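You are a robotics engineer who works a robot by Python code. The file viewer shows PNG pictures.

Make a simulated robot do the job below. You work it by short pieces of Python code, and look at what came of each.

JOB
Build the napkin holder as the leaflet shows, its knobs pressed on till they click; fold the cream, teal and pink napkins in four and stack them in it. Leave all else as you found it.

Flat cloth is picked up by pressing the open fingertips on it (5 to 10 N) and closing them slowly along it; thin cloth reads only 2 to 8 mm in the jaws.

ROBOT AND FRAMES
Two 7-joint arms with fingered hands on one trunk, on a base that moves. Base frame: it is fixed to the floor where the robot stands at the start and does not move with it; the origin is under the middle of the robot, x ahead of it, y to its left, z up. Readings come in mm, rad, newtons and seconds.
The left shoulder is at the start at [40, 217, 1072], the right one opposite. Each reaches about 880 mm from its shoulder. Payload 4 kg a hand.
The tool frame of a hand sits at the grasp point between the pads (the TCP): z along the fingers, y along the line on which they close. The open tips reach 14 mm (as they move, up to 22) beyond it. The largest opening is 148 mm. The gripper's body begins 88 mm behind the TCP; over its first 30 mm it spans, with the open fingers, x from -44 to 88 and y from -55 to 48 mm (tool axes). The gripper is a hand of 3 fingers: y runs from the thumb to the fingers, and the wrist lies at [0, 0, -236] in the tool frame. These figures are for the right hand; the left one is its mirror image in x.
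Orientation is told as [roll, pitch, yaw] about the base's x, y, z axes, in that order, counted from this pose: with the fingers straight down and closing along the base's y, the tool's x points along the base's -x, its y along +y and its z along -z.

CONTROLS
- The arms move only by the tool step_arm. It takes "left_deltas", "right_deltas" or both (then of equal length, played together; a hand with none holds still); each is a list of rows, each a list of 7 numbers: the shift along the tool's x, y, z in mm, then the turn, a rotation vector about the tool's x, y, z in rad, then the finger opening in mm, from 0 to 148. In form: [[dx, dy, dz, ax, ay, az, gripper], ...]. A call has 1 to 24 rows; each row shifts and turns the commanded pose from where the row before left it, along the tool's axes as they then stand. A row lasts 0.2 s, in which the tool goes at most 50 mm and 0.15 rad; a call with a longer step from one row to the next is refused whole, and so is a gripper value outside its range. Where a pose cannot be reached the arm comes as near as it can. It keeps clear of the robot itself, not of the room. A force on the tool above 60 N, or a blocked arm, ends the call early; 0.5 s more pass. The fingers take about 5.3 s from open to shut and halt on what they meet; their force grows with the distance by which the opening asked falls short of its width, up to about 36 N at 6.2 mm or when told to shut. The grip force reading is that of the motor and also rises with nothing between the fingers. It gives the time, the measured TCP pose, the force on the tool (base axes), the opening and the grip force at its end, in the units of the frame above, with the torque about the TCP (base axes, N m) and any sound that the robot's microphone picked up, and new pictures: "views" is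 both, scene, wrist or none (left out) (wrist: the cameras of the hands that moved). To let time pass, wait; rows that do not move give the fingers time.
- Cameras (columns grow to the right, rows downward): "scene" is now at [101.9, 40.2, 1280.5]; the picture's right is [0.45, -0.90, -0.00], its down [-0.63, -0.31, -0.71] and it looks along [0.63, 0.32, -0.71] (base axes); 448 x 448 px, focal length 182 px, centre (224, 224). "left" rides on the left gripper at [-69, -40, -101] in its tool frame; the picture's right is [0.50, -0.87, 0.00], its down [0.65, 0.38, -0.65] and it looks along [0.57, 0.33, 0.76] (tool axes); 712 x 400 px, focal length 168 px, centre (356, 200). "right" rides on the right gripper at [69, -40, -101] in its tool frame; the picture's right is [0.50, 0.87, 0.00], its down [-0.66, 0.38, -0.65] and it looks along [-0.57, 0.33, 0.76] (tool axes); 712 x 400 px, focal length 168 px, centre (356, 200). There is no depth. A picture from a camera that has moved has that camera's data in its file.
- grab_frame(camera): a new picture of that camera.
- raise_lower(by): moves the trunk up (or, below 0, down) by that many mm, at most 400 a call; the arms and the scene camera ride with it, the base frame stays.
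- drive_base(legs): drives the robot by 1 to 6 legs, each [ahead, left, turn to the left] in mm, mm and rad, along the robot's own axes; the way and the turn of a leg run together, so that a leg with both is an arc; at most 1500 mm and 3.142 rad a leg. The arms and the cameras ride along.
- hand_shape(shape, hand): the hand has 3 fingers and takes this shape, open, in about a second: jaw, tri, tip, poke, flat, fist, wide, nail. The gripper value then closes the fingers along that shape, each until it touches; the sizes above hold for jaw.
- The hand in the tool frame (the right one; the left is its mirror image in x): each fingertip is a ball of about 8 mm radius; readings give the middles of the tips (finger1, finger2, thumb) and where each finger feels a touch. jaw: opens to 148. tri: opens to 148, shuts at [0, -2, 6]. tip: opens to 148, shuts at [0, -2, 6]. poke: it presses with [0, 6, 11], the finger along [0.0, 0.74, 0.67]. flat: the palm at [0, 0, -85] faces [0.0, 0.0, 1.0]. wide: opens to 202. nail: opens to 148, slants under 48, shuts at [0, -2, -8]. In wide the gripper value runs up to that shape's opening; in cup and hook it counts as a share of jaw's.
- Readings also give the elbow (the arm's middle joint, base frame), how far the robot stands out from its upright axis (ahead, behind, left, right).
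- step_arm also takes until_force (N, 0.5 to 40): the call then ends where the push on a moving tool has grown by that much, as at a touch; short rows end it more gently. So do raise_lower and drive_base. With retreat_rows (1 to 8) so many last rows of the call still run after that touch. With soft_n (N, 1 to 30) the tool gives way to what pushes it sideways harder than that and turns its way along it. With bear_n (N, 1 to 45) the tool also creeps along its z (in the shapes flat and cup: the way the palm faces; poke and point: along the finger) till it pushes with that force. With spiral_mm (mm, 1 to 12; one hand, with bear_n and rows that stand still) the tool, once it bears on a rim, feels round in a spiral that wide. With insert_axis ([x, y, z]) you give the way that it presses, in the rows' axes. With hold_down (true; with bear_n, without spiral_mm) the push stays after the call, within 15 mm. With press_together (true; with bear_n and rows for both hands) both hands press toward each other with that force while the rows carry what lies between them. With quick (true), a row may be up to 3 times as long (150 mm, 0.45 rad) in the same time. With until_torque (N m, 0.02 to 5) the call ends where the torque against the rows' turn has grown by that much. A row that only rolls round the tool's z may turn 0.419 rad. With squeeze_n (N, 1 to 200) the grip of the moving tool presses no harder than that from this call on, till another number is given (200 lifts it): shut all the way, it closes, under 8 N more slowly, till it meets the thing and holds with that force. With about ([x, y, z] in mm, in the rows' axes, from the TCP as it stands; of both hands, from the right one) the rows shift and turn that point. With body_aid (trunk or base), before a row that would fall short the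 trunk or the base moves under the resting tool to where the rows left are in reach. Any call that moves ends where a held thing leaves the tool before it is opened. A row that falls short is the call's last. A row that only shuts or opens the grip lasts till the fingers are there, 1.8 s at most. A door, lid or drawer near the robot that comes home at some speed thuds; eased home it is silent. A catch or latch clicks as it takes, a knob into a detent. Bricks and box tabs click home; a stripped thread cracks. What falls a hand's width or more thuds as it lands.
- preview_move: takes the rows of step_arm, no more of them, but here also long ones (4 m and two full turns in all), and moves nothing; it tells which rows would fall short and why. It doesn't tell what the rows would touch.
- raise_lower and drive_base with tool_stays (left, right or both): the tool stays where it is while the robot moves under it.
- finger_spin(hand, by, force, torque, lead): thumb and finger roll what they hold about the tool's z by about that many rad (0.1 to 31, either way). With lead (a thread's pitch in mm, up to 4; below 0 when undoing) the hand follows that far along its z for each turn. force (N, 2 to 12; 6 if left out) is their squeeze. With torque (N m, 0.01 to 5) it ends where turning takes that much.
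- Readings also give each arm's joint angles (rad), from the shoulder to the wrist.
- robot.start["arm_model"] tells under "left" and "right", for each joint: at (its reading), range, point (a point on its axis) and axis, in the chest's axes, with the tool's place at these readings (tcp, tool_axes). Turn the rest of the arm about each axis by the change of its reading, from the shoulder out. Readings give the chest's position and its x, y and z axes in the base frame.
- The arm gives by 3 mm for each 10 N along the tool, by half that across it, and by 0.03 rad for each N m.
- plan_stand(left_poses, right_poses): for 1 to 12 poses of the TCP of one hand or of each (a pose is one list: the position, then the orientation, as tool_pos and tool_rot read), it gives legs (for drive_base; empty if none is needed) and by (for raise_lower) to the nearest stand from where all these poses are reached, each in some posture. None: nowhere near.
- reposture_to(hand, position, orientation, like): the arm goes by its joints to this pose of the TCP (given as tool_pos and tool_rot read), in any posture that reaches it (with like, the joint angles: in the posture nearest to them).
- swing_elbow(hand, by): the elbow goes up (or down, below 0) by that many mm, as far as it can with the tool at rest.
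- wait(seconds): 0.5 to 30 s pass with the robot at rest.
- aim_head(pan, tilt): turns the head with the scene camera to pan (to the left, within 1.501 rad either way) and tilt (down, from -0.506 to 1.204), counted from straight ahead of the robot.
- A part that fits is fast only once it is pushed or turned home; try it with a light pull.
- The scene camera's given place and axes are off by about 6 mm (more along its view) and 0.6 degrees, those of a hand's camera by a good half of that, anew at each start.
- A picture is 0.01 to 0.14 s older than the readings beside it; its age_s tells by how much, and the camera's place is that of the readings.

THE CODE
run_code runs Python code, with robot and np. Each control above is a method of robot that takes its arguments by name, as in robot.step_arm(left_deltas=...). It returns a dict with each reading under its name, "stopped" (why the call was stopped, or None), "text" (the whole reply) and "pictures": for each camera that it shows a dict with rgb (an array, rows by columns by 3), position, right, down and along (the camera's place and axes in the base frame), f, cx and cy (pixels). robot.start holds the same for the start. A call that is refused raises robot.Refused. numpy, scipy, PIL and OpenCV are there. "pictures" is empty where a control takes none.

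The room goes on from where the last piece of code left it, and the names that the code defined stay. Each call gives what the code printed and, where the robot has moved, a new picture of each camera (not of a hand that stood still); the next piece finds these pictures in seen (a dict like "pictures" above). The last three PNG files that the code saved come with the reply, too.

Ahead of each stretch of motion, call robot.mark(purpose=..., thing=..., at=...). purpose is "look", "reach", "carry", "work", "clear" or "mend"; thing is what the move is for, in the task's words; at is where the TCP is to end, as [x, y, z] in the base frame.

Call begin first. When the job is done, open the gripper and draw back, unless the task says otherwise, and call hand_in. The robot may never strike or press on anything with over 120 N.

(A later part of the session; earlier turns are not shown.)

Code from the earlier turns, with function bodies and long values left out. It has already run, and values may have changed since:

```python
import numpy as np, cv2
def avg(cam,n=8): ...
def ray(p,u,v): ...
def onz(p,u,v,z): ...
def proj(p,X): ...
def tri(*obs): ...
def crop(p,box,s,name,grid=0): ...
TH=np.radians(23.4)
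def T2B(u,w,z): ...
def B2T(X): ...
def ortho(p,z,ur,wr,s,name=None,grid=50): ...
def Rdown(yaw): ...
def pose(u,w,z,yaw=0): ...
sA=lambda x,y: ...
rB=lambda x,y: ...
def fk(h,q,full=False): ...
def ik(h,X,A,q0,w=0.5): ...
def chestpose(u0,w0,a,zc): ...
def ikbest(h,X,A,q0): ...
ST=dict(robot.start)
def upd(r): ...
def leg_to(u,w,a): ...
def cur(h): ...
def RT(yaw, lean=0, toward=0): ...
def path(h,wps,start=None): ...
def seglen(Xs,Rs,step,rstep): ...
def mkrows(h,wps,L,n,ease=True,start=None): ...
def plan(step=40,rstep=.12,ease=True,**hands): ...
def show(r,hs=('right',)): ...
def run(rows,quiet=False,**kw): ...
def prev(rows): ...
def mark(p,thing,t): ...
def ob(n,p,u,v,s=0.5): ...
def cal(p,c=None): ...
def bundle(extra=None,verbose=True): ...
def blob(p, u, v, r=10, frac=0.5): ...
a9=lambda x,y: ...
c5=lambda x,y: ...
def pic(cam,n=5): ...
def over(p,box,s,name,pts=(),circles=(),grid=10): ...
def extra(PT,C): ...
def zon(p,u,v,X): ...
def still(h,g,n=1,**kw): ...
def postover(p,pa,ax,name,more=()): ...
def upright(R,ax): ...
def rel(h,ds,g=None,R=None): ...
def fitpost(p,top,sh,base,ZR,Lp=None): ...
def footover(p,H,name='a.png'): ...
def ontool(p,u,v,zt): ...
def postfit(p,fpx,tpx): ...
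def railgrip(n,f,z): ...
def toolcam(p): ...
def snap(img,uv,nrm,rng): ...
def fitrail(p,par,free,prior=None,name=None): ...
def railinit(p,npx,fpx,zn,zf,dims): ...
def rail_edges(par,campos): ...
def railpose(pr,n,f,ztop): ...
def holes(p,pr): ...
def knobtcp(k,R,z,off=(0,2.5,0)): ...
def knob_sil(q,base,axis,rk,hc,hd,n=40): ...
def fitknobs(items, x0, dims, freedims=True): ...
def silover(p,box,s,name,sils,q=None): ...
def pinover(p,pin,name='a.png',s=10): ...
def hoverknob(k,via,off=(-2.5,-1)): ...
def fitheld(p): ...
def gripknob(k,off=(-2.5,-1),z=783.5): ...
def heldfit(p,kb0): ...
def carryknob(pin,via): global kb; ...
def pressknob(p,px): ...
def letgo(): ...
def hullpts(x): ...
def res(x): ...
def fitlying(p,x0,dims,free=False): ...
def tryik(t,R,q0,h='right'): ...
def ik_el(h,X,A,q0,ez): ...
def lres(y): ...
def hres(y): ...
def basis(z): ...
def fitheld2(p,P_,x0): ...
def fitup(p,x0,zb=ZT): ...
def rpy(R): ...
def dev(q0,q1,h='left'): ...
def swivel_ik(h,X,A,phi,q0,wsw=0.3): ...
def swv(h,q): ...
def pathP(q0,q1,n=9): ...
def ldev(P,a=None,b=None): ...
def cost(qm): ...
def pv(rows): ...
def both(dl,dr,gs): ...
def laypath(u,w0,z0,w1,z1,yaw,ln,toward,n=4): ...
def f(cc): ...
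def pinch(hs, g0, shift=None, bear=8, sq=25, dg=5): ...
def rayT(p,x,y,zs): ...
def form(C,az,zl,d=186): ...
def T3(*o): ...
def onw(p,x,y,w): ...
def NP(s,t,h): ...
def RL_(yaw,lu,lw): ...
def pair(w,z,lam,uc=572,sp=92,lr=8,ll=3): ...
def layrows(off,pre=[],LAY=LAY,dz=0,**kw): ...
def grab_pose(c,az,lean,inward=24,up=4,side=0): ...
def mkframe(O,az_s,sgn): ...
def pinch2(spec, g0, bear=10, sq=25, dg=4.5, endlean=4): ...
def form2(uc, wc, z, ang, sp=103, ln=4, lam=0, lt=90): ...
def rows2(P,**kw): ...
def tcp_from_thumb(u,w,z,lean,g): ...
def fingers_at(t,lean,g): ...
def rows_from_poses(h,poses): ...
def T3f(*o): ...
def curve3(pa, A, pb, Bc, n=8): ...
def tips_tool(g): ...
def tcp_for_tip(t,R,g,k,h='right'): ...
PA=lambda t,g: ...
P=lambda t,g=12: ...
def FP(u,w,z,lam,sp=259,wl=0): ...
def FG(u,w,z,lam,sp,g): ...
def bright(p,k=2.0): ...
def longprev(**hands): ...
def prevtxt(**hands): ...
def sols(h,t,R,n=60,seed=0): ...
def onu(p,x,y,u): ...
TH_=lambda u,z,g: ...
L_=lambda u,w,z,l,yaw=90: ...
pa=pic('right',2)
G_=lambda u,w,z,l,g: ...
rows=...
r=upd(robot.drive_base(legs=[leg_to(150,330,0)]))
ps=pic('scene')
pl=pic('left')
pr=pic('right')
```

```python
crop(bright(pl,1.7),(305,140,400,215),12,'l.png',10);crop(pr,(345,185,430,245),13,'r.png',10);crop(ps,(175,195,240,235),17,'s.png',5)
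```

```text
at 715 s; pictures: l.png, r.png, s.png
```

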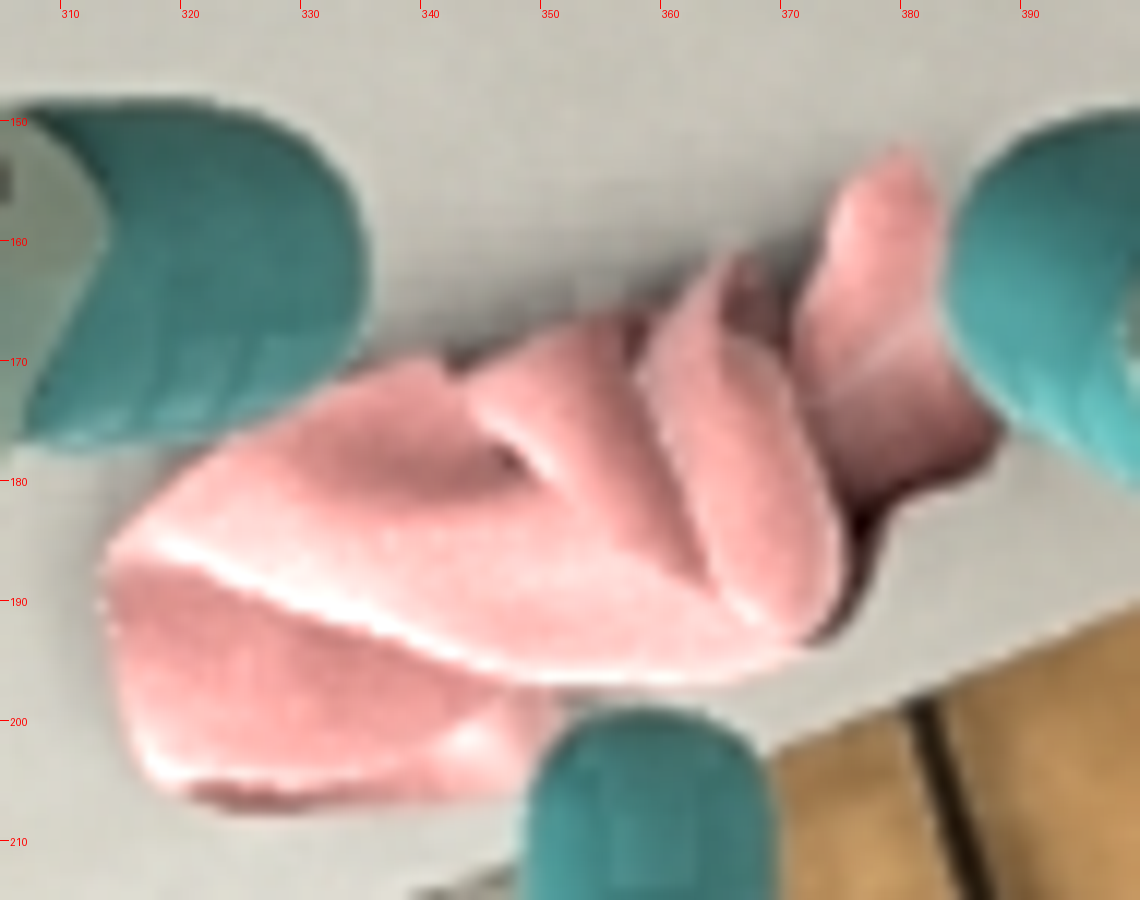

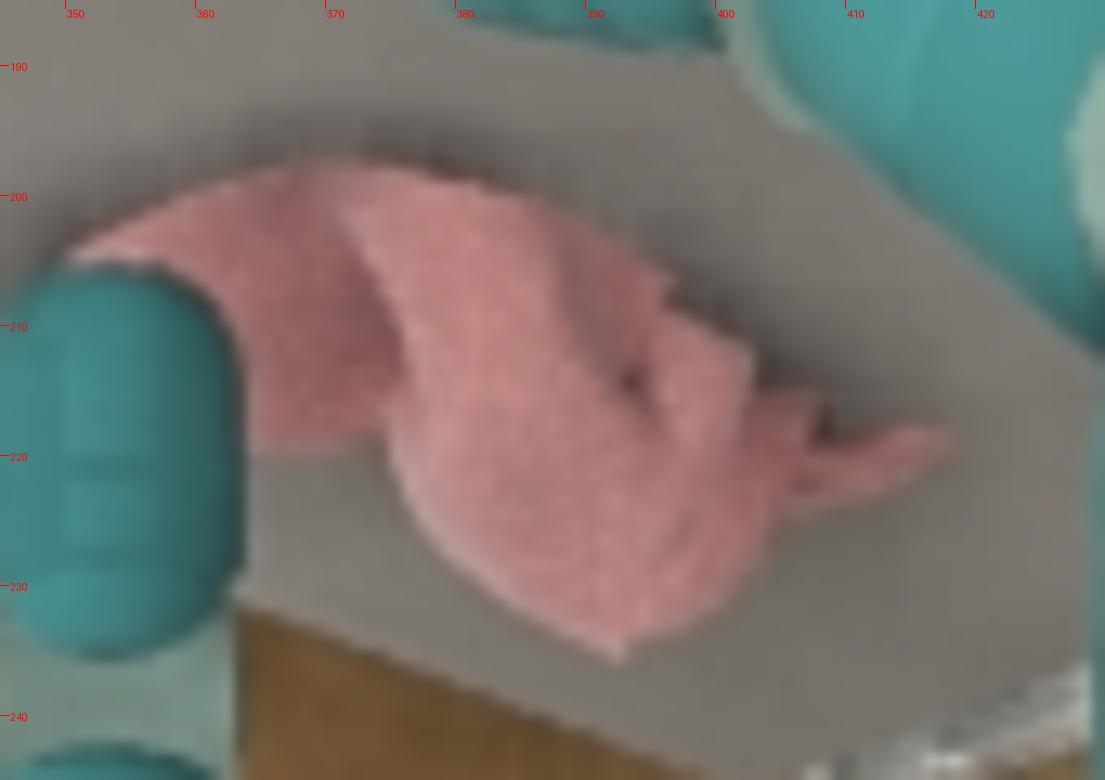

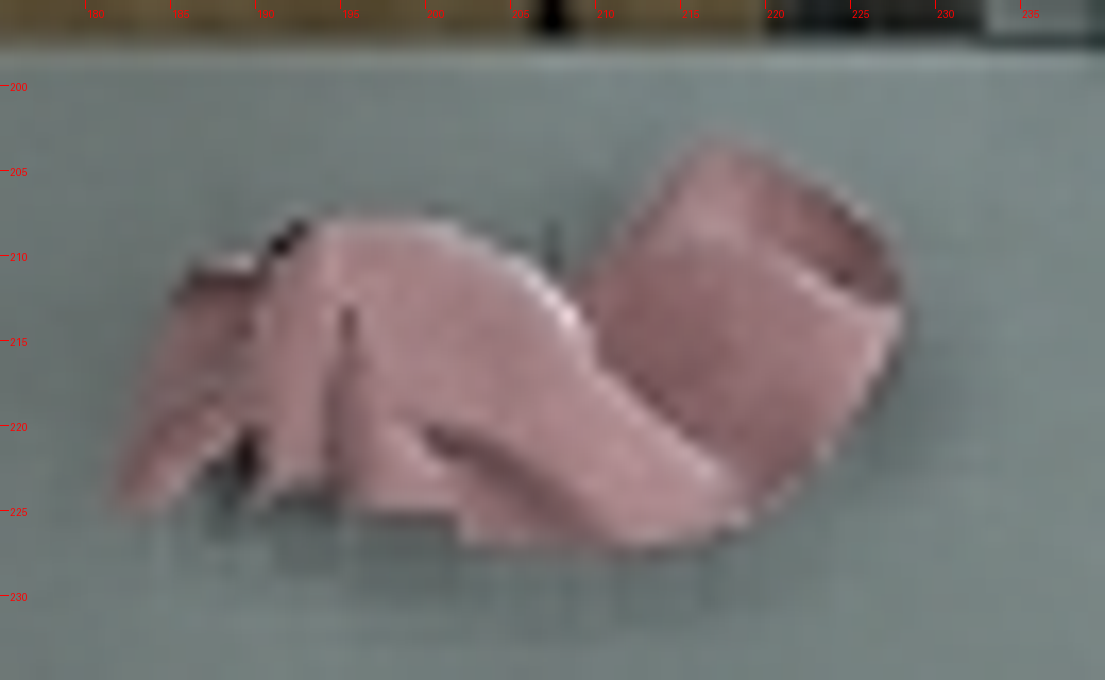

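```python
print('tongue',T3f((ps,182.3,224.7),(pl,380,152.5),(pr,418.5,218.5)))
print('tongue base',T3f((ps,188,219),(pl,378,170),(pr,406,222.5)))
print('2nd tip',T3f((ps,190.2,224.3),(pl,366.5,160.5),(pr,408,215.3)))
print('top',T3f((ps,194,208.5),(pl,372,194),(pr,393,235.5)))
print('far tip',rayT(ps,217.5,203,[762,770,780]))
print('right',T3f((ps,228,213.3),(pl,318,205),(pr,350,205)))
```

```text
tongue (array([840.2, 534.9, 763.1]), [3.7, 2.7, 1.3])
tongue base (array([872.2, 510.9, 774.7]), [2.4, 2.7, 1.9])
2nd tip (array([846.6, 498.1, 761. ]), [2.3, 3.1, 1.7])
top (array([894.1, 476.5, 822.2]), [1.7, 2.2, 1.4])
far tip [array([1001.,  366.,  762.]), array([992., 366., 770.]), array([981., 366., 780.])]
right (array([893.7, 313.4, 783.9]), [4.6, 0.9, 3.9])
at 715 s; pictures: none, as the robot has not moved
```

```python
Rt=RT(228,22,-20)
rows=plan(left=[((770,540,900),RT(205,22,-10),30),((832,534,835),Rt,30)],step=32);pv(rows)
mark('reach','pink napkin',(846,530,775))
r=run(rows)
pl2=pic('left')
crop(bright(pl2,1.7),(220,60,480,280),5,'l.png',10);ortho(cal(bright(pl2,1.7)),766,(780,960),(420,600),6,'o.png',20);
```

```text
every row is in reach
left T [832.82 533.86 834.5 ] rpy [  20.51    7.91 -130.77] F [-1.4  -1.47  2.1 ] M [0.26, -0.02, 0.12] gap 29.8 gf 0.0 q [1.056, 0.457, -1.065, 1.119, 1.384, -1.428, 0.223]
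t 717.6 stopped None ["left joints allow a turn about the tool's z of: [3.142, -2.793]"]
at 718 s; pictures: scene, left, l.png, o.png
```

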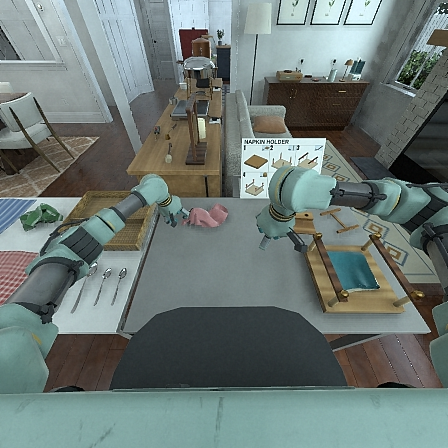

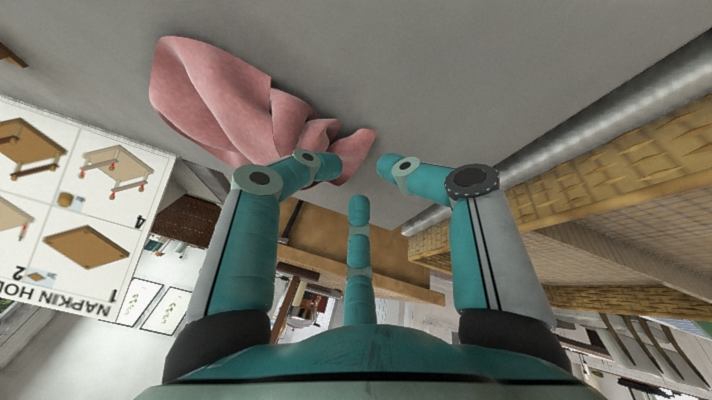

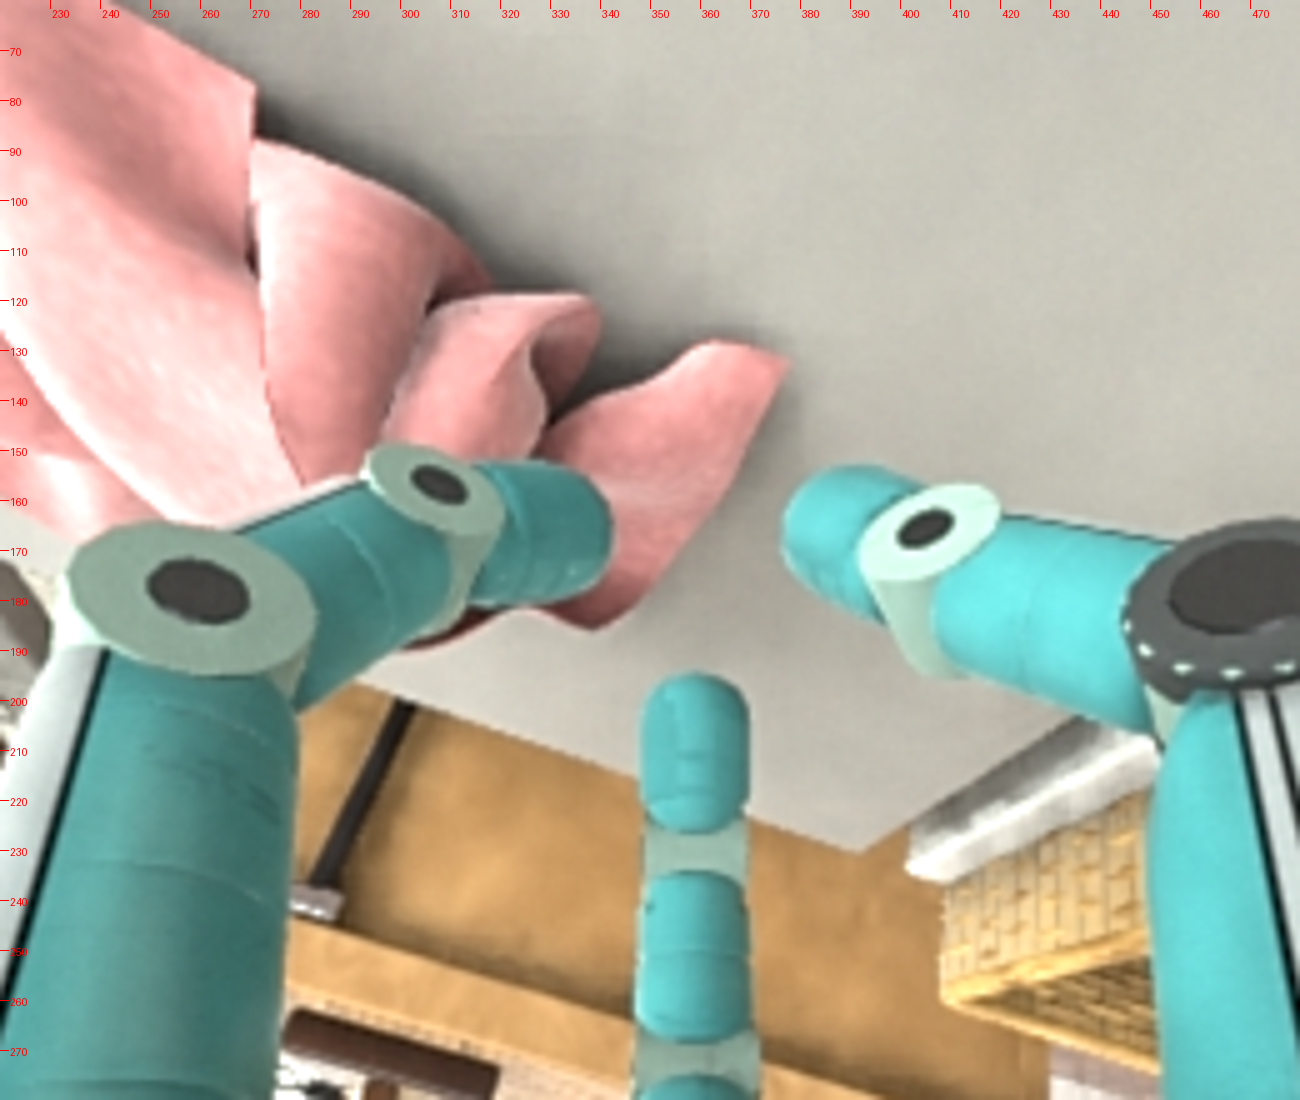

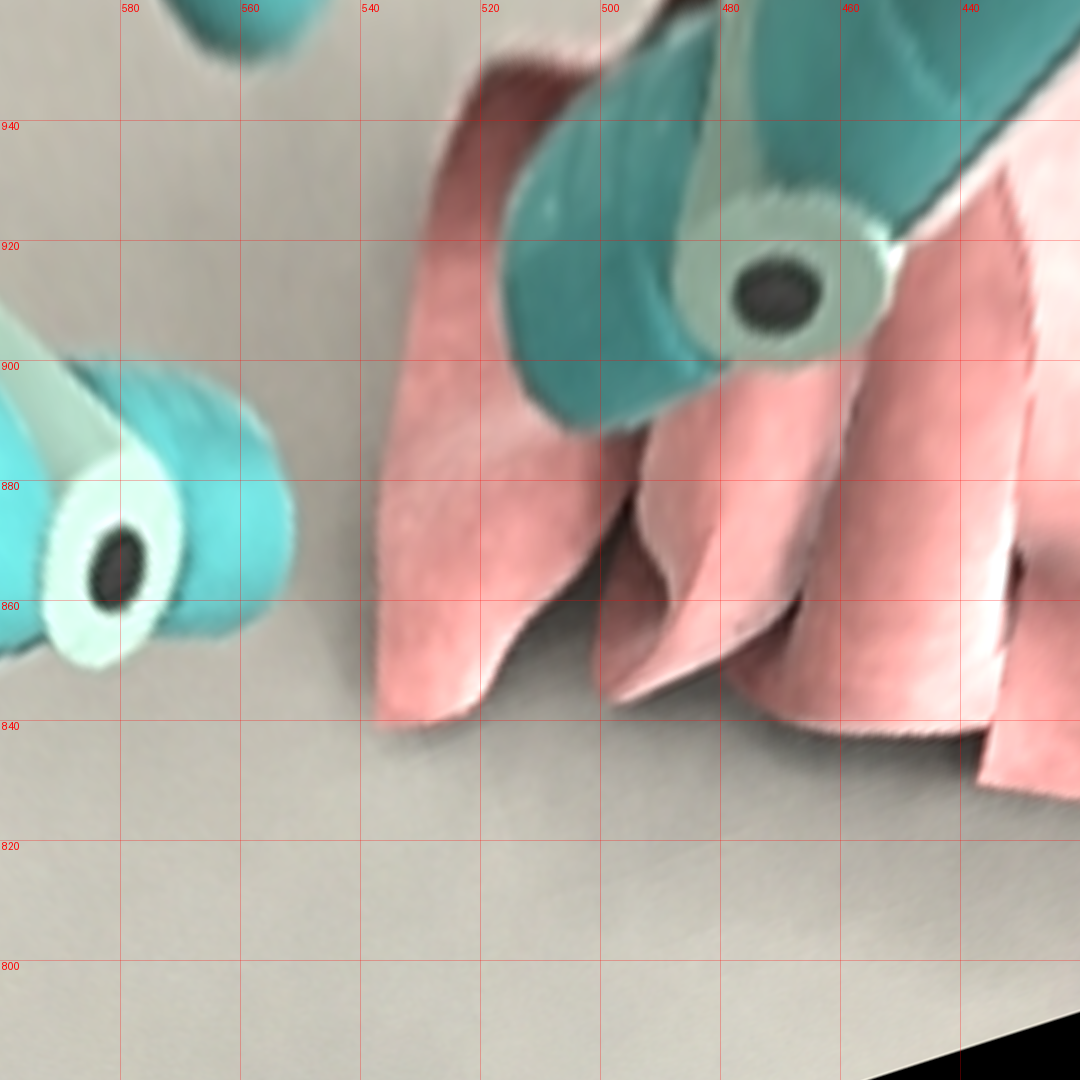

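```python
Rt=RT(192,21,-18)
def tips_w(t,R,g,h):
    v=tips_tool(g).copy()
    if h=='left': v[:,0]*=-1
    return np.array([np.array(t)+B2T(R@x) for x in v])
tw=tips_w((0,0,0),Rt,28,'left');print(tw.round(1))
low=np.argsort(tw[:,2])[:2];pc=tw[low].mean(0)
t1=tuple(np.array([855,526,769.5])-pc);print(t1,tips_w(t1,Rt,28,'left').round())
rows=plan(left=[((t1[0]-6,t1[1]+2,812),RT(200,21,-18),28),((t1[0]-1,t1[1],786),Rt,28)],step=14);pv(rows)
r=run(rows,quiet=True)
r=run(plan(left=[(t1,Rt,28)],step=4),until_force=4)
pl2=pic('left')
crop(bright(pl2,1.7),(260,80,460,250),6,'l.png',10)
```

```text
[[-13.7 -15.6  -9.6]
 [ 21.6  -7.    2.3]
 [ -1.8  20.6  -9.5]]
(np.float64(862.7474444265649), np.float64(523.4973046882182), np.float64(779.0521500146019)) [[849. 508. 769.]
 [884. 516. 781.]
 [861. 544. 770.]]
every row is in reach
left T [863.66 523.56 780.5 ] rpy [  10.89   18.22 -166.12] F [-0.84 -0.94  4.2 ] M [0.23, 0.09, 0.08] gap 28.8 gf 0.1 q [1.079, 0.269, -1.093, 0.688, 1.335, -1.213, -0.672]
t 720.4 stopped None ['left_touch: [[-21.5, 5.5, 15.5], -, [-5.0, -23.2, 15.3]]', "left joints allow a turn about the tool's z of: [2.269, -3.665]"]
at 720 s; pictures: scene, left, l.png
```

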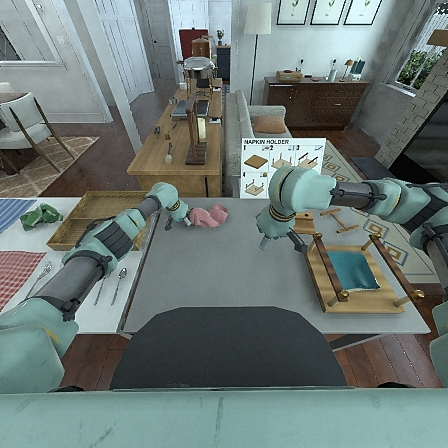

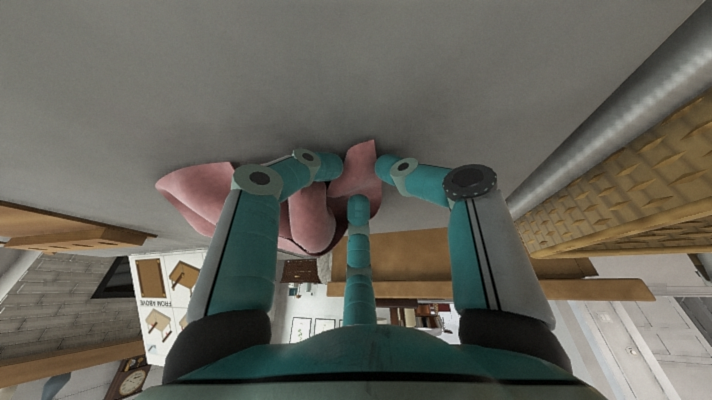

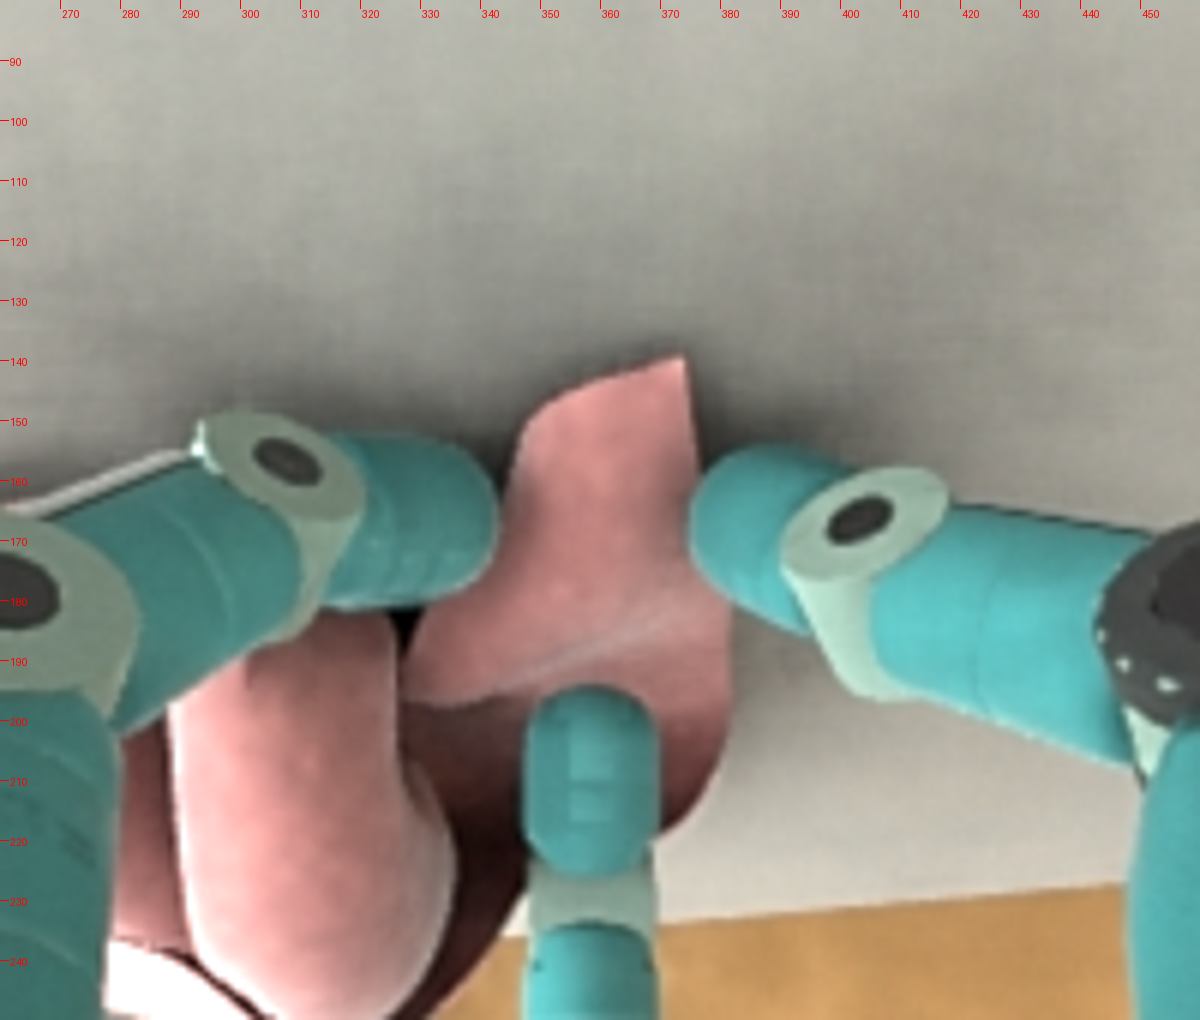

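```python
mark('work','pink napkin',(861,524,776))
r=run({'left_deltas':[[0,0,0,0,0,0,28.]]*2},bear_n=6,quiet=True)
X,R=cur('left');d=R.T@T2B(-0.4,0.1,-0.55)
r=run({'left_deltas':[[float(x) for x in d]+[0,0,0,float(g)] for g in (24,20,16,12,7,0,0)]},squeeze_n=25)
print(ST['left_fingertips'])
pl2=pic('left')
crop(bright(pl2,1.7),(260,80,460,250),6,'l.png',10)
```

```text
left T [861.13 524.   776.1 ] rpy [  10.77   18.11 -166.18] F [ 0.55 -0.24  4.4 ] M [0.06, 0.1, 0.02] gap 11.5 gf 25.5 q [1.07, 0.272, -1.093, 0.696, 1.33, -1.21, -0.668]
t 723.9 stopped None ['left_touch: [-, -, [-5.4, -8.1, 13.6]]', "left joints allow a turn about the tool's z of: [2.269, -3.665]"]
[[-7.3, 3.1, 2.9], [7.0, 4.1, 3.1], [0.9, -7.1, 3.0]]
at 724 s; pictures: scene, left, l.png
```

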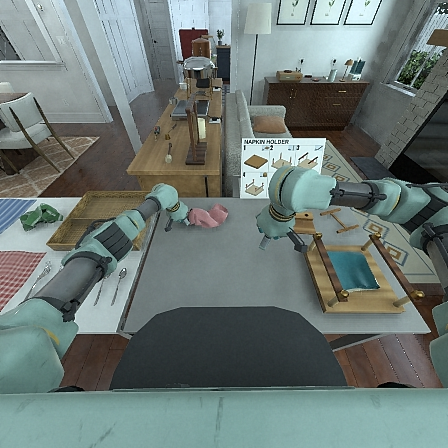

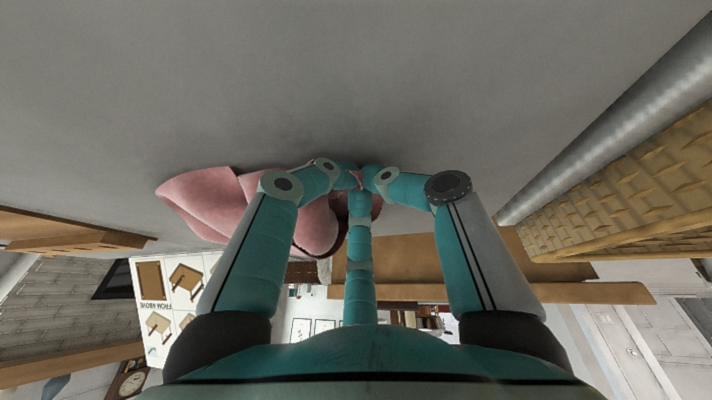

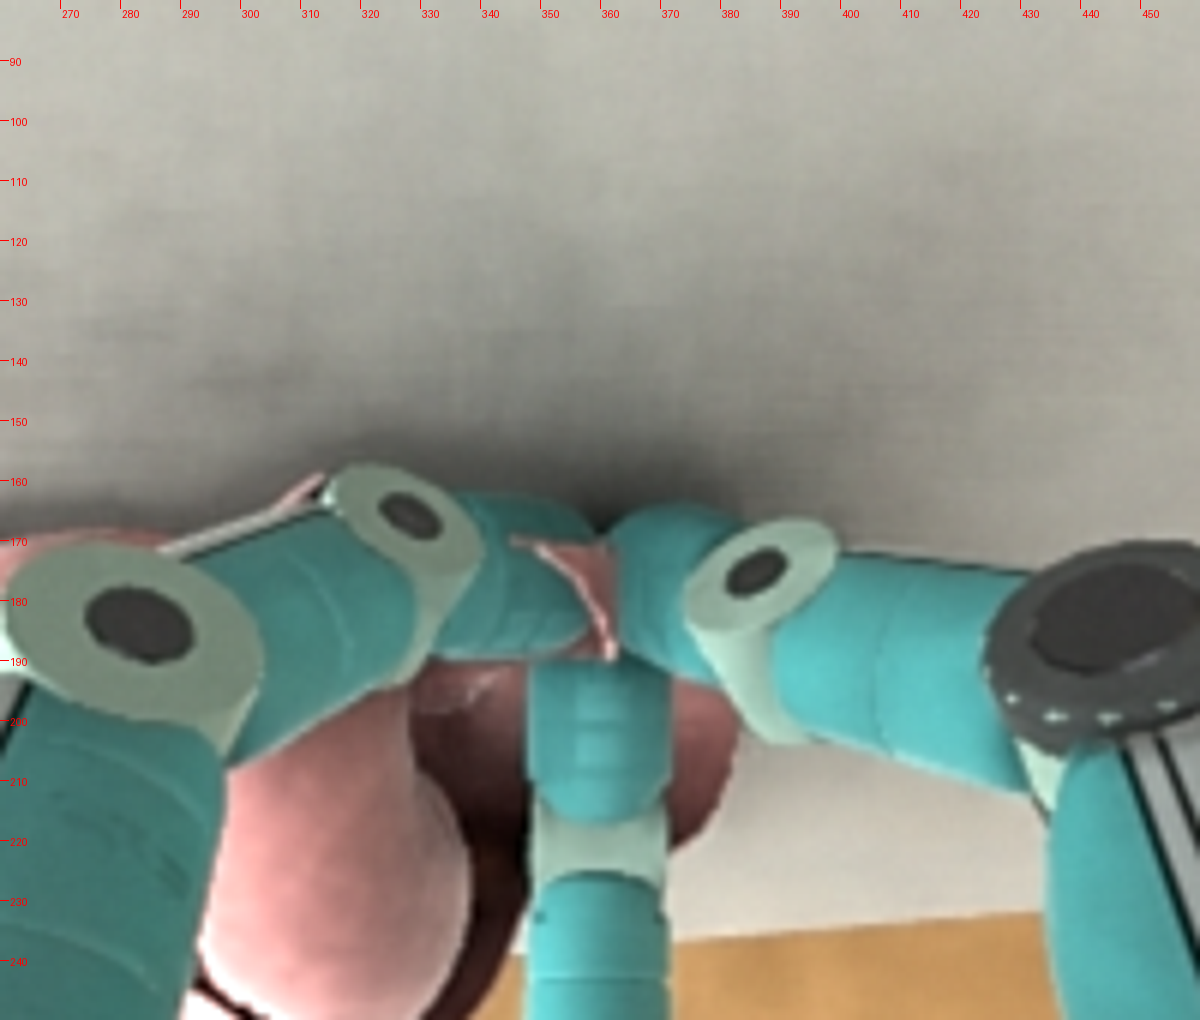

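```python
seq=[((852,520,830),RT(192,21,-18),0),((800,490,960),RT(190,22,-40),0),((710,440,1090),RT(186,26,-70),0),((630,410,1185),RT(182,30,-85),0)]
rows=plan(left=seq,step=28);print(len(rows['left_deltas']));pv(rows)
q=np.array(ST['left_joint angles'])
for t,R,g in seq: q=tryik(t,R,q,'left')
```

```text
18
every row is in reach
[852 520 830] 0 [ 1.11  0.36 -1.1   0.92  1.38 -1.37 -0.49] elbow [ 513.  648. 1078.] wrist [ 772.  546. 1050.]
[800 490 960] 0 [ 1.26  0.54 -1.14  1.35  1.73 -1.65 -0.17] elbow [ 508.  708. 1135.] wrist [ 732.  547. 1179.]
[ 710  440 1090] 0 [ 1.49  0.63 -1.18  1.63  2.18 -1.78  0.08] elbow [ 504.  738. 1210.] wrist [ 675.  537. 1302.]
[ 630  410 1185] 0 [ 1.68  0.66 -1.18  1.77  2.49 -1.81  0.23] elbow [ 495.  746. 1269.] wrist [ 620.  527. 1389.]
at 724 s; pictures: scene
```

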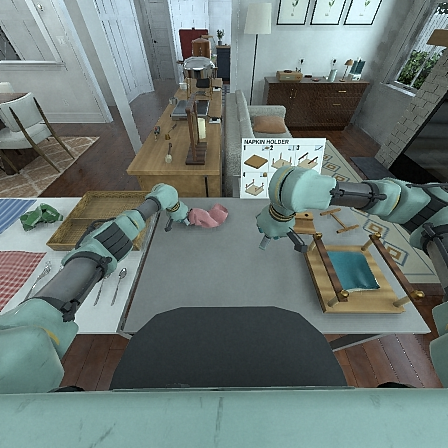

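```python
mark('carry','pink napkin',(630,410,1185))
r=run(rows,squeeze_n=25)
ps=pic('scene',3);pl=pic('left',3);pr=pic('right',3)
crop(ps,(130,130,270,290),7,'s.png',10);crop(pr,(400,60,712,400),3,'r.png',20);crop(bright(pl,1.7),(220,0,500,240),4,'l.png',20)
```

```text
left T [ 629.23  410.13 1184.4 ] rpy [  30.08    1.32 -177.7 ] F [-0.46 -0.56  1.3 ] M [0.19, 0.02, 0.0] gap 10.9 gf 11.1 q [1.637, 0.641, -1.096, 1.787, 2.491, -1.881, 0.298]
t 728.4 stopped None ["left joints allow a turn about the tool's z of: [4.014, -3.491]"]
at 730 s; pictures: scene, left, s.png, r.png, l.png
```

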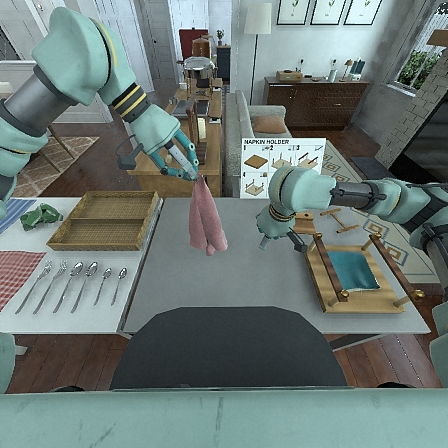

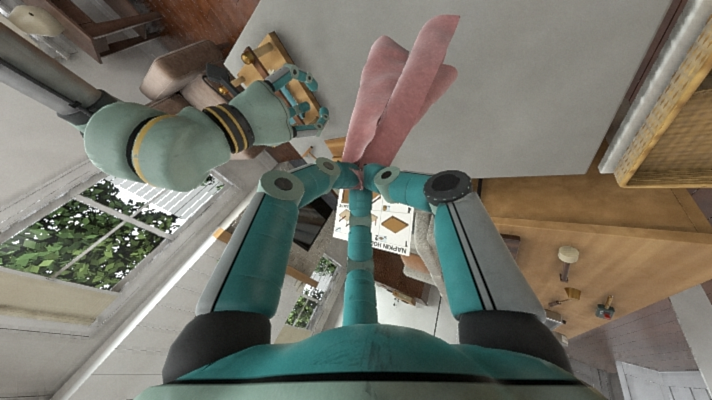

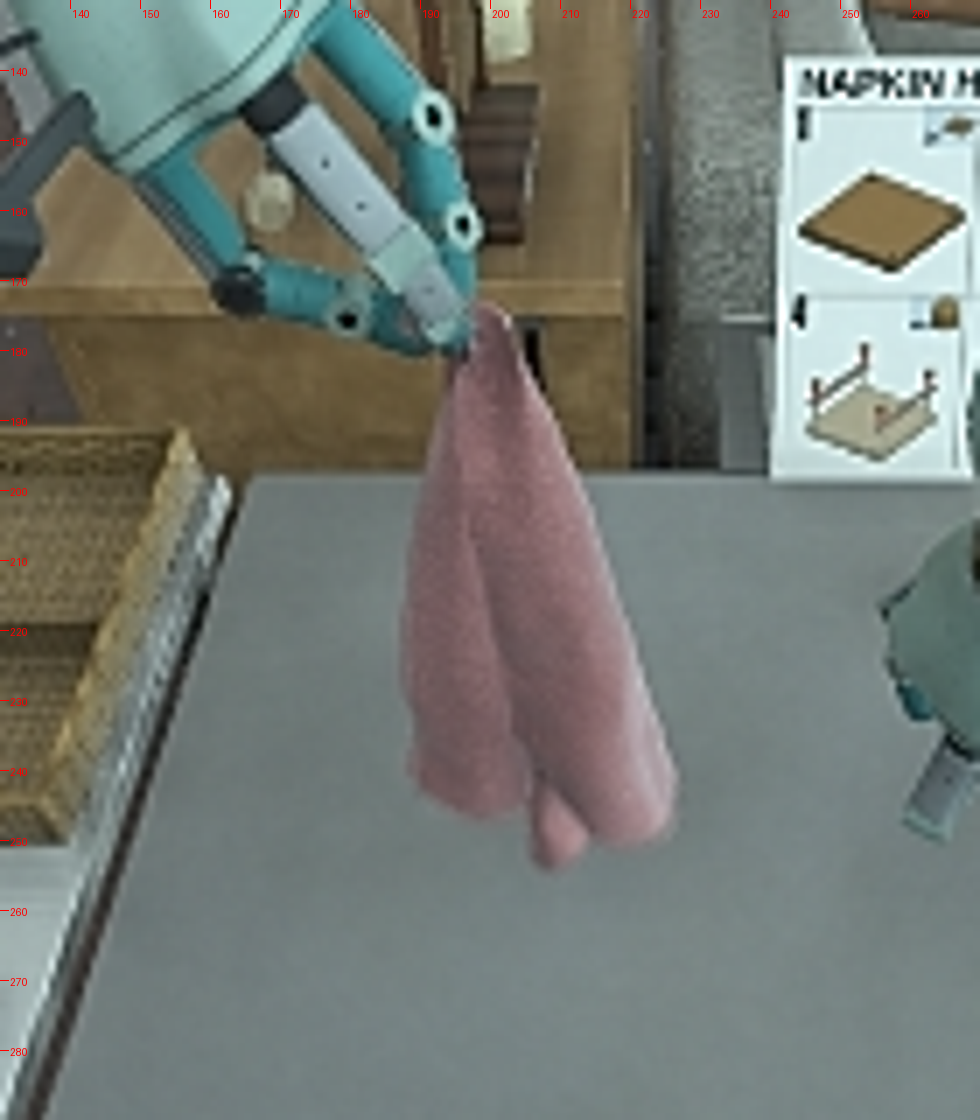

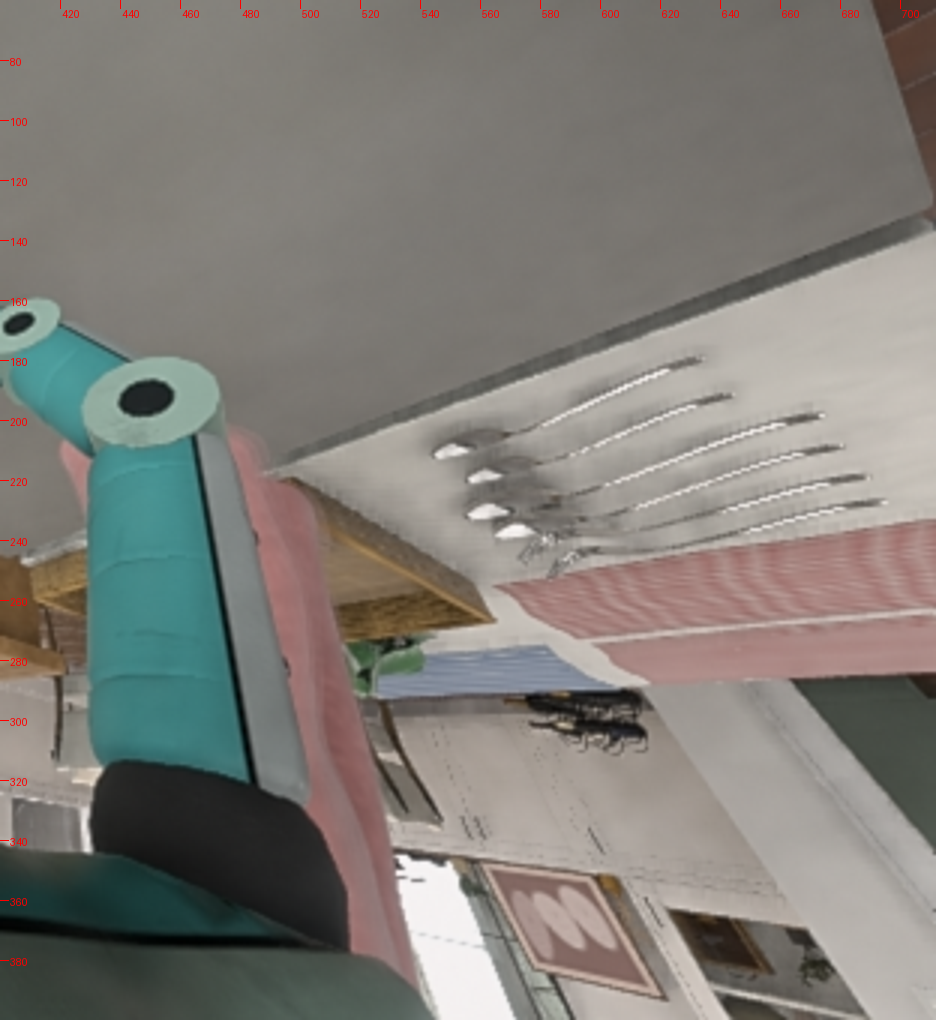

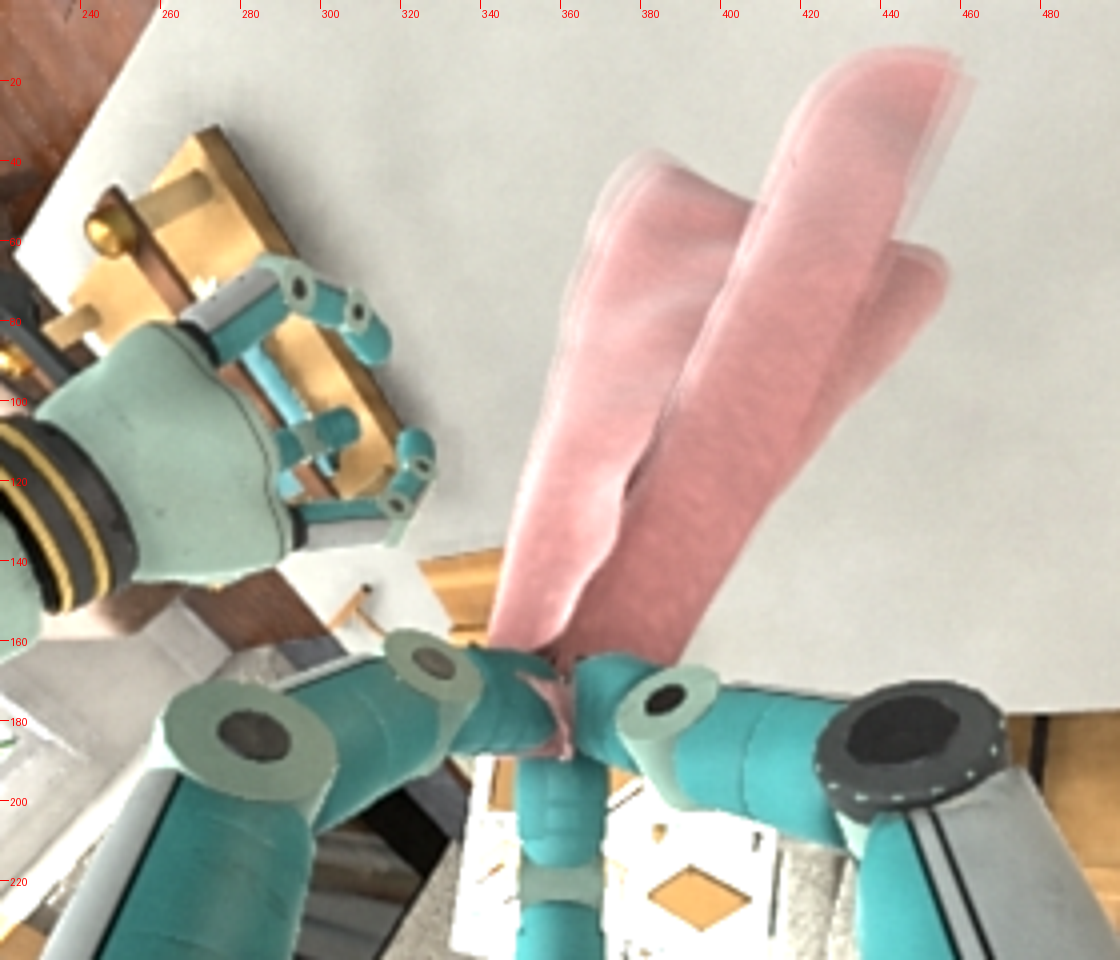

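```python
upd(robot.grab_frame(camera='scene'))
ps=pic('scene',4);pl=pic('left',3);pr=pic('right',3)
crop(ps,(175,170,240,265),12,'s.png',5);crop(bright(pl,1.8),(330,0,480,180),6,'l.png',10);crop(bright(pr,1.3),(400,180,560,400),5,'r.png',10)
print(ST['left_finger_force'],ST['left_finger_gap'])
```

```text
11.1 10.9
at 732 s; pictures: s.png, l.png, r.png
```

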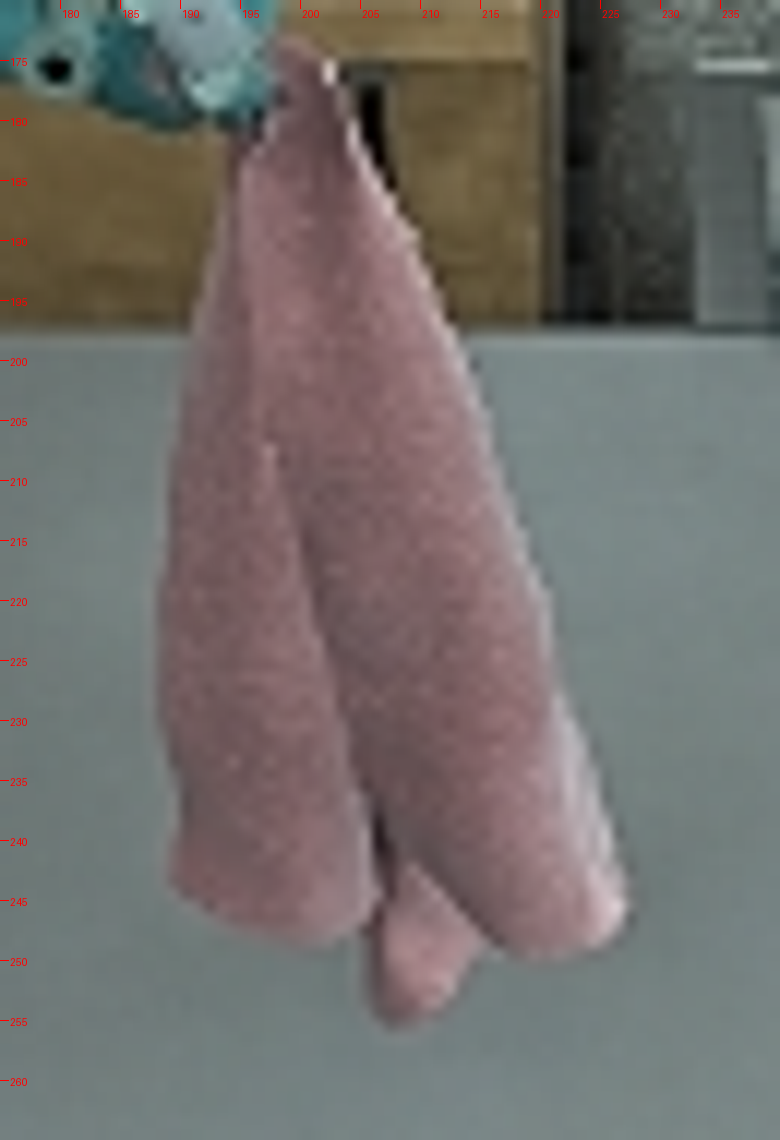

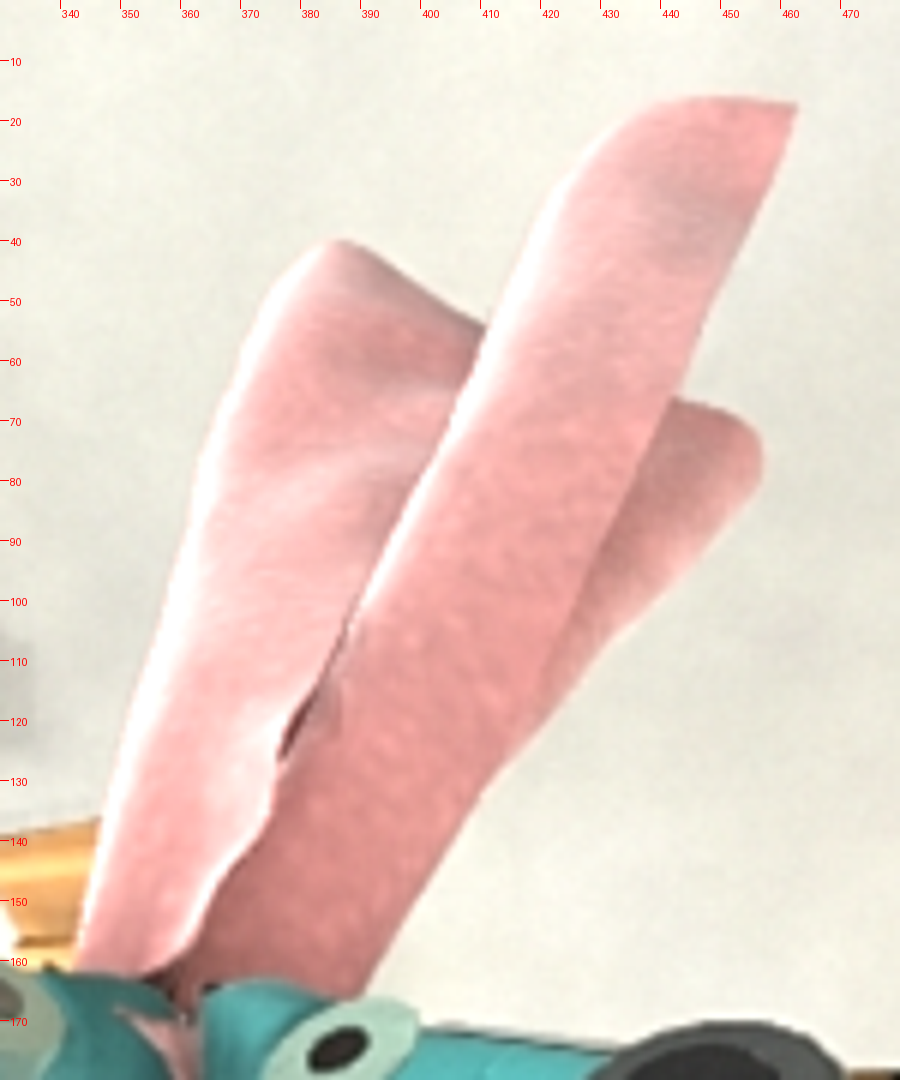

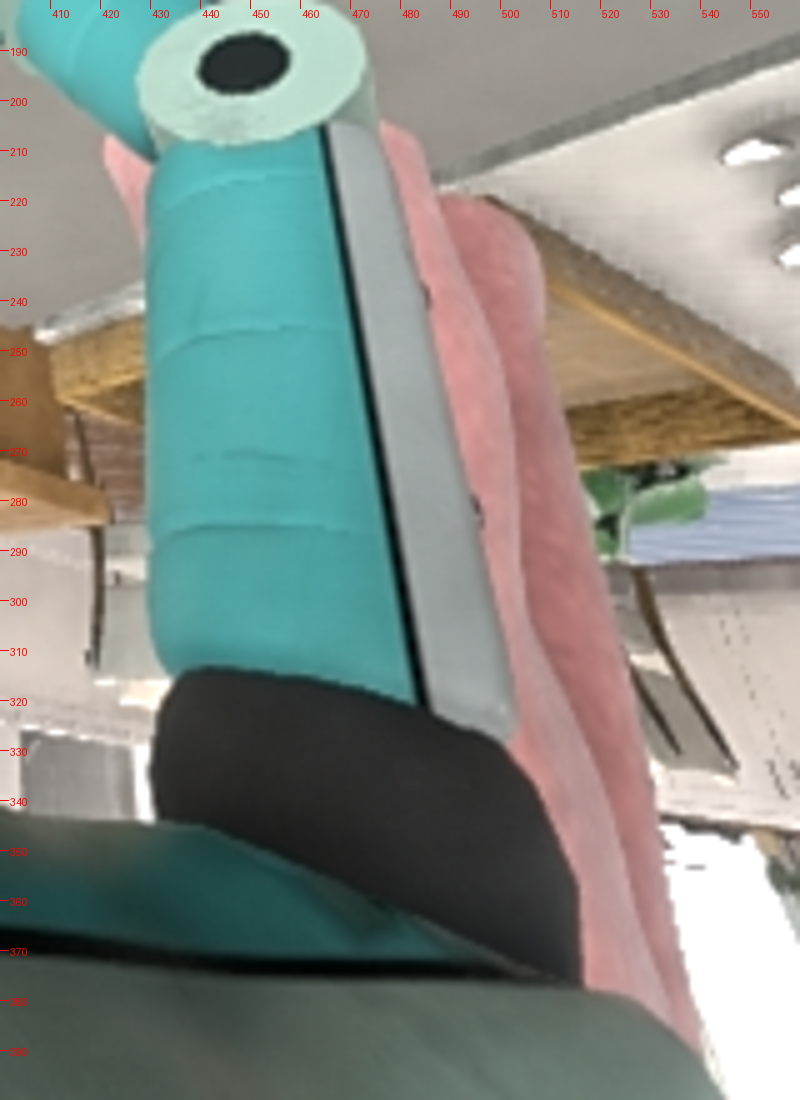

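```python
print('corner',T3f((pl,463,17),(ps,189,243)))
print('edge');curve3(pl,[(463,17),(448,16),(436,18),(424,28)],ps,[(189,243),(194,247),(200,248.5),(204,247.5),(206,244)],5)
print('side');curve3(pl,[(463,17),(455,38),(446,56),(430,93),(419,118)],ps,[(189,243),(190,237),(188,228),(189,212),(191,197),(194,187)],5)
print('right cone',T3f((pl,386,40),(ps,222,249.5)))
print('far',T3f((pl,456,74),(pr,421,209)))
print('bottom',rayT(ps,208.5,255.5,[780,800,820]))
```

```text
corner (array([604.7, 447.2, 944.9]), [1.7, 1.7])
edge
   [604.7 447.2 944.9] [1.7, 1.7]
   [597.3 439.4 950.3] [0.0, 0.0]
   [593.9 426.8 938.3] [0.0, 0.0]
   [592.7 415.4 934.6] [0.0, 0.0]
   [594.6 404.3 932.2] [0.1, 0.1]
side
   [604.7 447.2 944.9] [1.7, 1.7]
   [616.2 441.1 975.7] [0.1, 0.1]
   [ 621.2  437.1 1029.5] [0.1, 0.1]
   [ 629.5  431.5 1061.4] [0.0, 0.0]
   [ 638.4  425.2 1088.7] [0.1, 0.1]
right cone (array([587. , 344.3, 926.7]), [6.4, 6.4])
far (array([704.5, 413.1, 840.7]), [14.2, 14.2])
bottom [array([660., 397., 780.]), array([648., 395., 800.]), array([636., 393., 820.])]
at 732 s; pictures: none, as the robot has not moved
```

```python
Lp=[((665,405,1185),RT(250,24,-85),0),((705,400,1185),RT(315,20,-85),0)]
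Rp_=[((585,240,965),RT(5,42,15),36),((590,305,950),RT(15,66,15),36)]
rows=plan(left=Lp,right=Rp_,step=30,rstep=.11);print(len(rows['left_deltas']));pv(rows)
q=np.array(ST['left_joint angles'])
for t,R,g in Lp: q=tryik(t,R,q,'left')
q=np.array(ST['right_joint angles'])
for t,R,g in Rp_+[((700,352,955),RT(15,70,15),0),((450,380,1075),RT(0,0,0),0)]: q=tryik(t,R,q)
```

```text
22
right hand would fall short: row 12, 14 (row 12: joint 4 at its end (1 is at the shoulder); short by 5.0 mm and 0.052 rad; another posture of the arm reaches the last pose; with body_aid the robot looks for a place from which the rows are in reach)
[ 665  405 1185] 0 [ 1.87  0.57 -1.46  1.58  2.54 -1.75  1.26] elbow [ 500.  718. 1321.] wrist [ 657.  500. 1400.]
[ 705  400 1185] 0 [ 2.04  0.44 -1.8   1.35  2.68 -1.63  2.14] elbow [ 501.  675. 1373.] wrist [ 698.  480. 1407.]
[585 240 965] 13 [ 2.03  0.22 -2.52  2.46  0.83 -1.33  1.37] elbow [ 526.   49. 1360.] wrist [ 448.  205. 1142.]
[590 305 950] 0 [ 1.54  0.13 -2.39  2.43  0.93 -2.41  1.65] elbow [ 557.   85. 1190.] wrist [ 382.  249. 1046.]
[700 352 955] 0 [ 1.7   0.02 -2.44  2.05  0.67 -1.82  1.43] elbow [ 558.  125. 1246.] wrist [ 486.  295. 1036.]
[ 450  380 1075] 0 [ 1.94  0.07 -1.61  2.09  2.39 -1.65  0.91] elbow [ 535.  117. 1354.] wrist [ 450.  380. 1311.]
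at 732 s; pictures: scene
```

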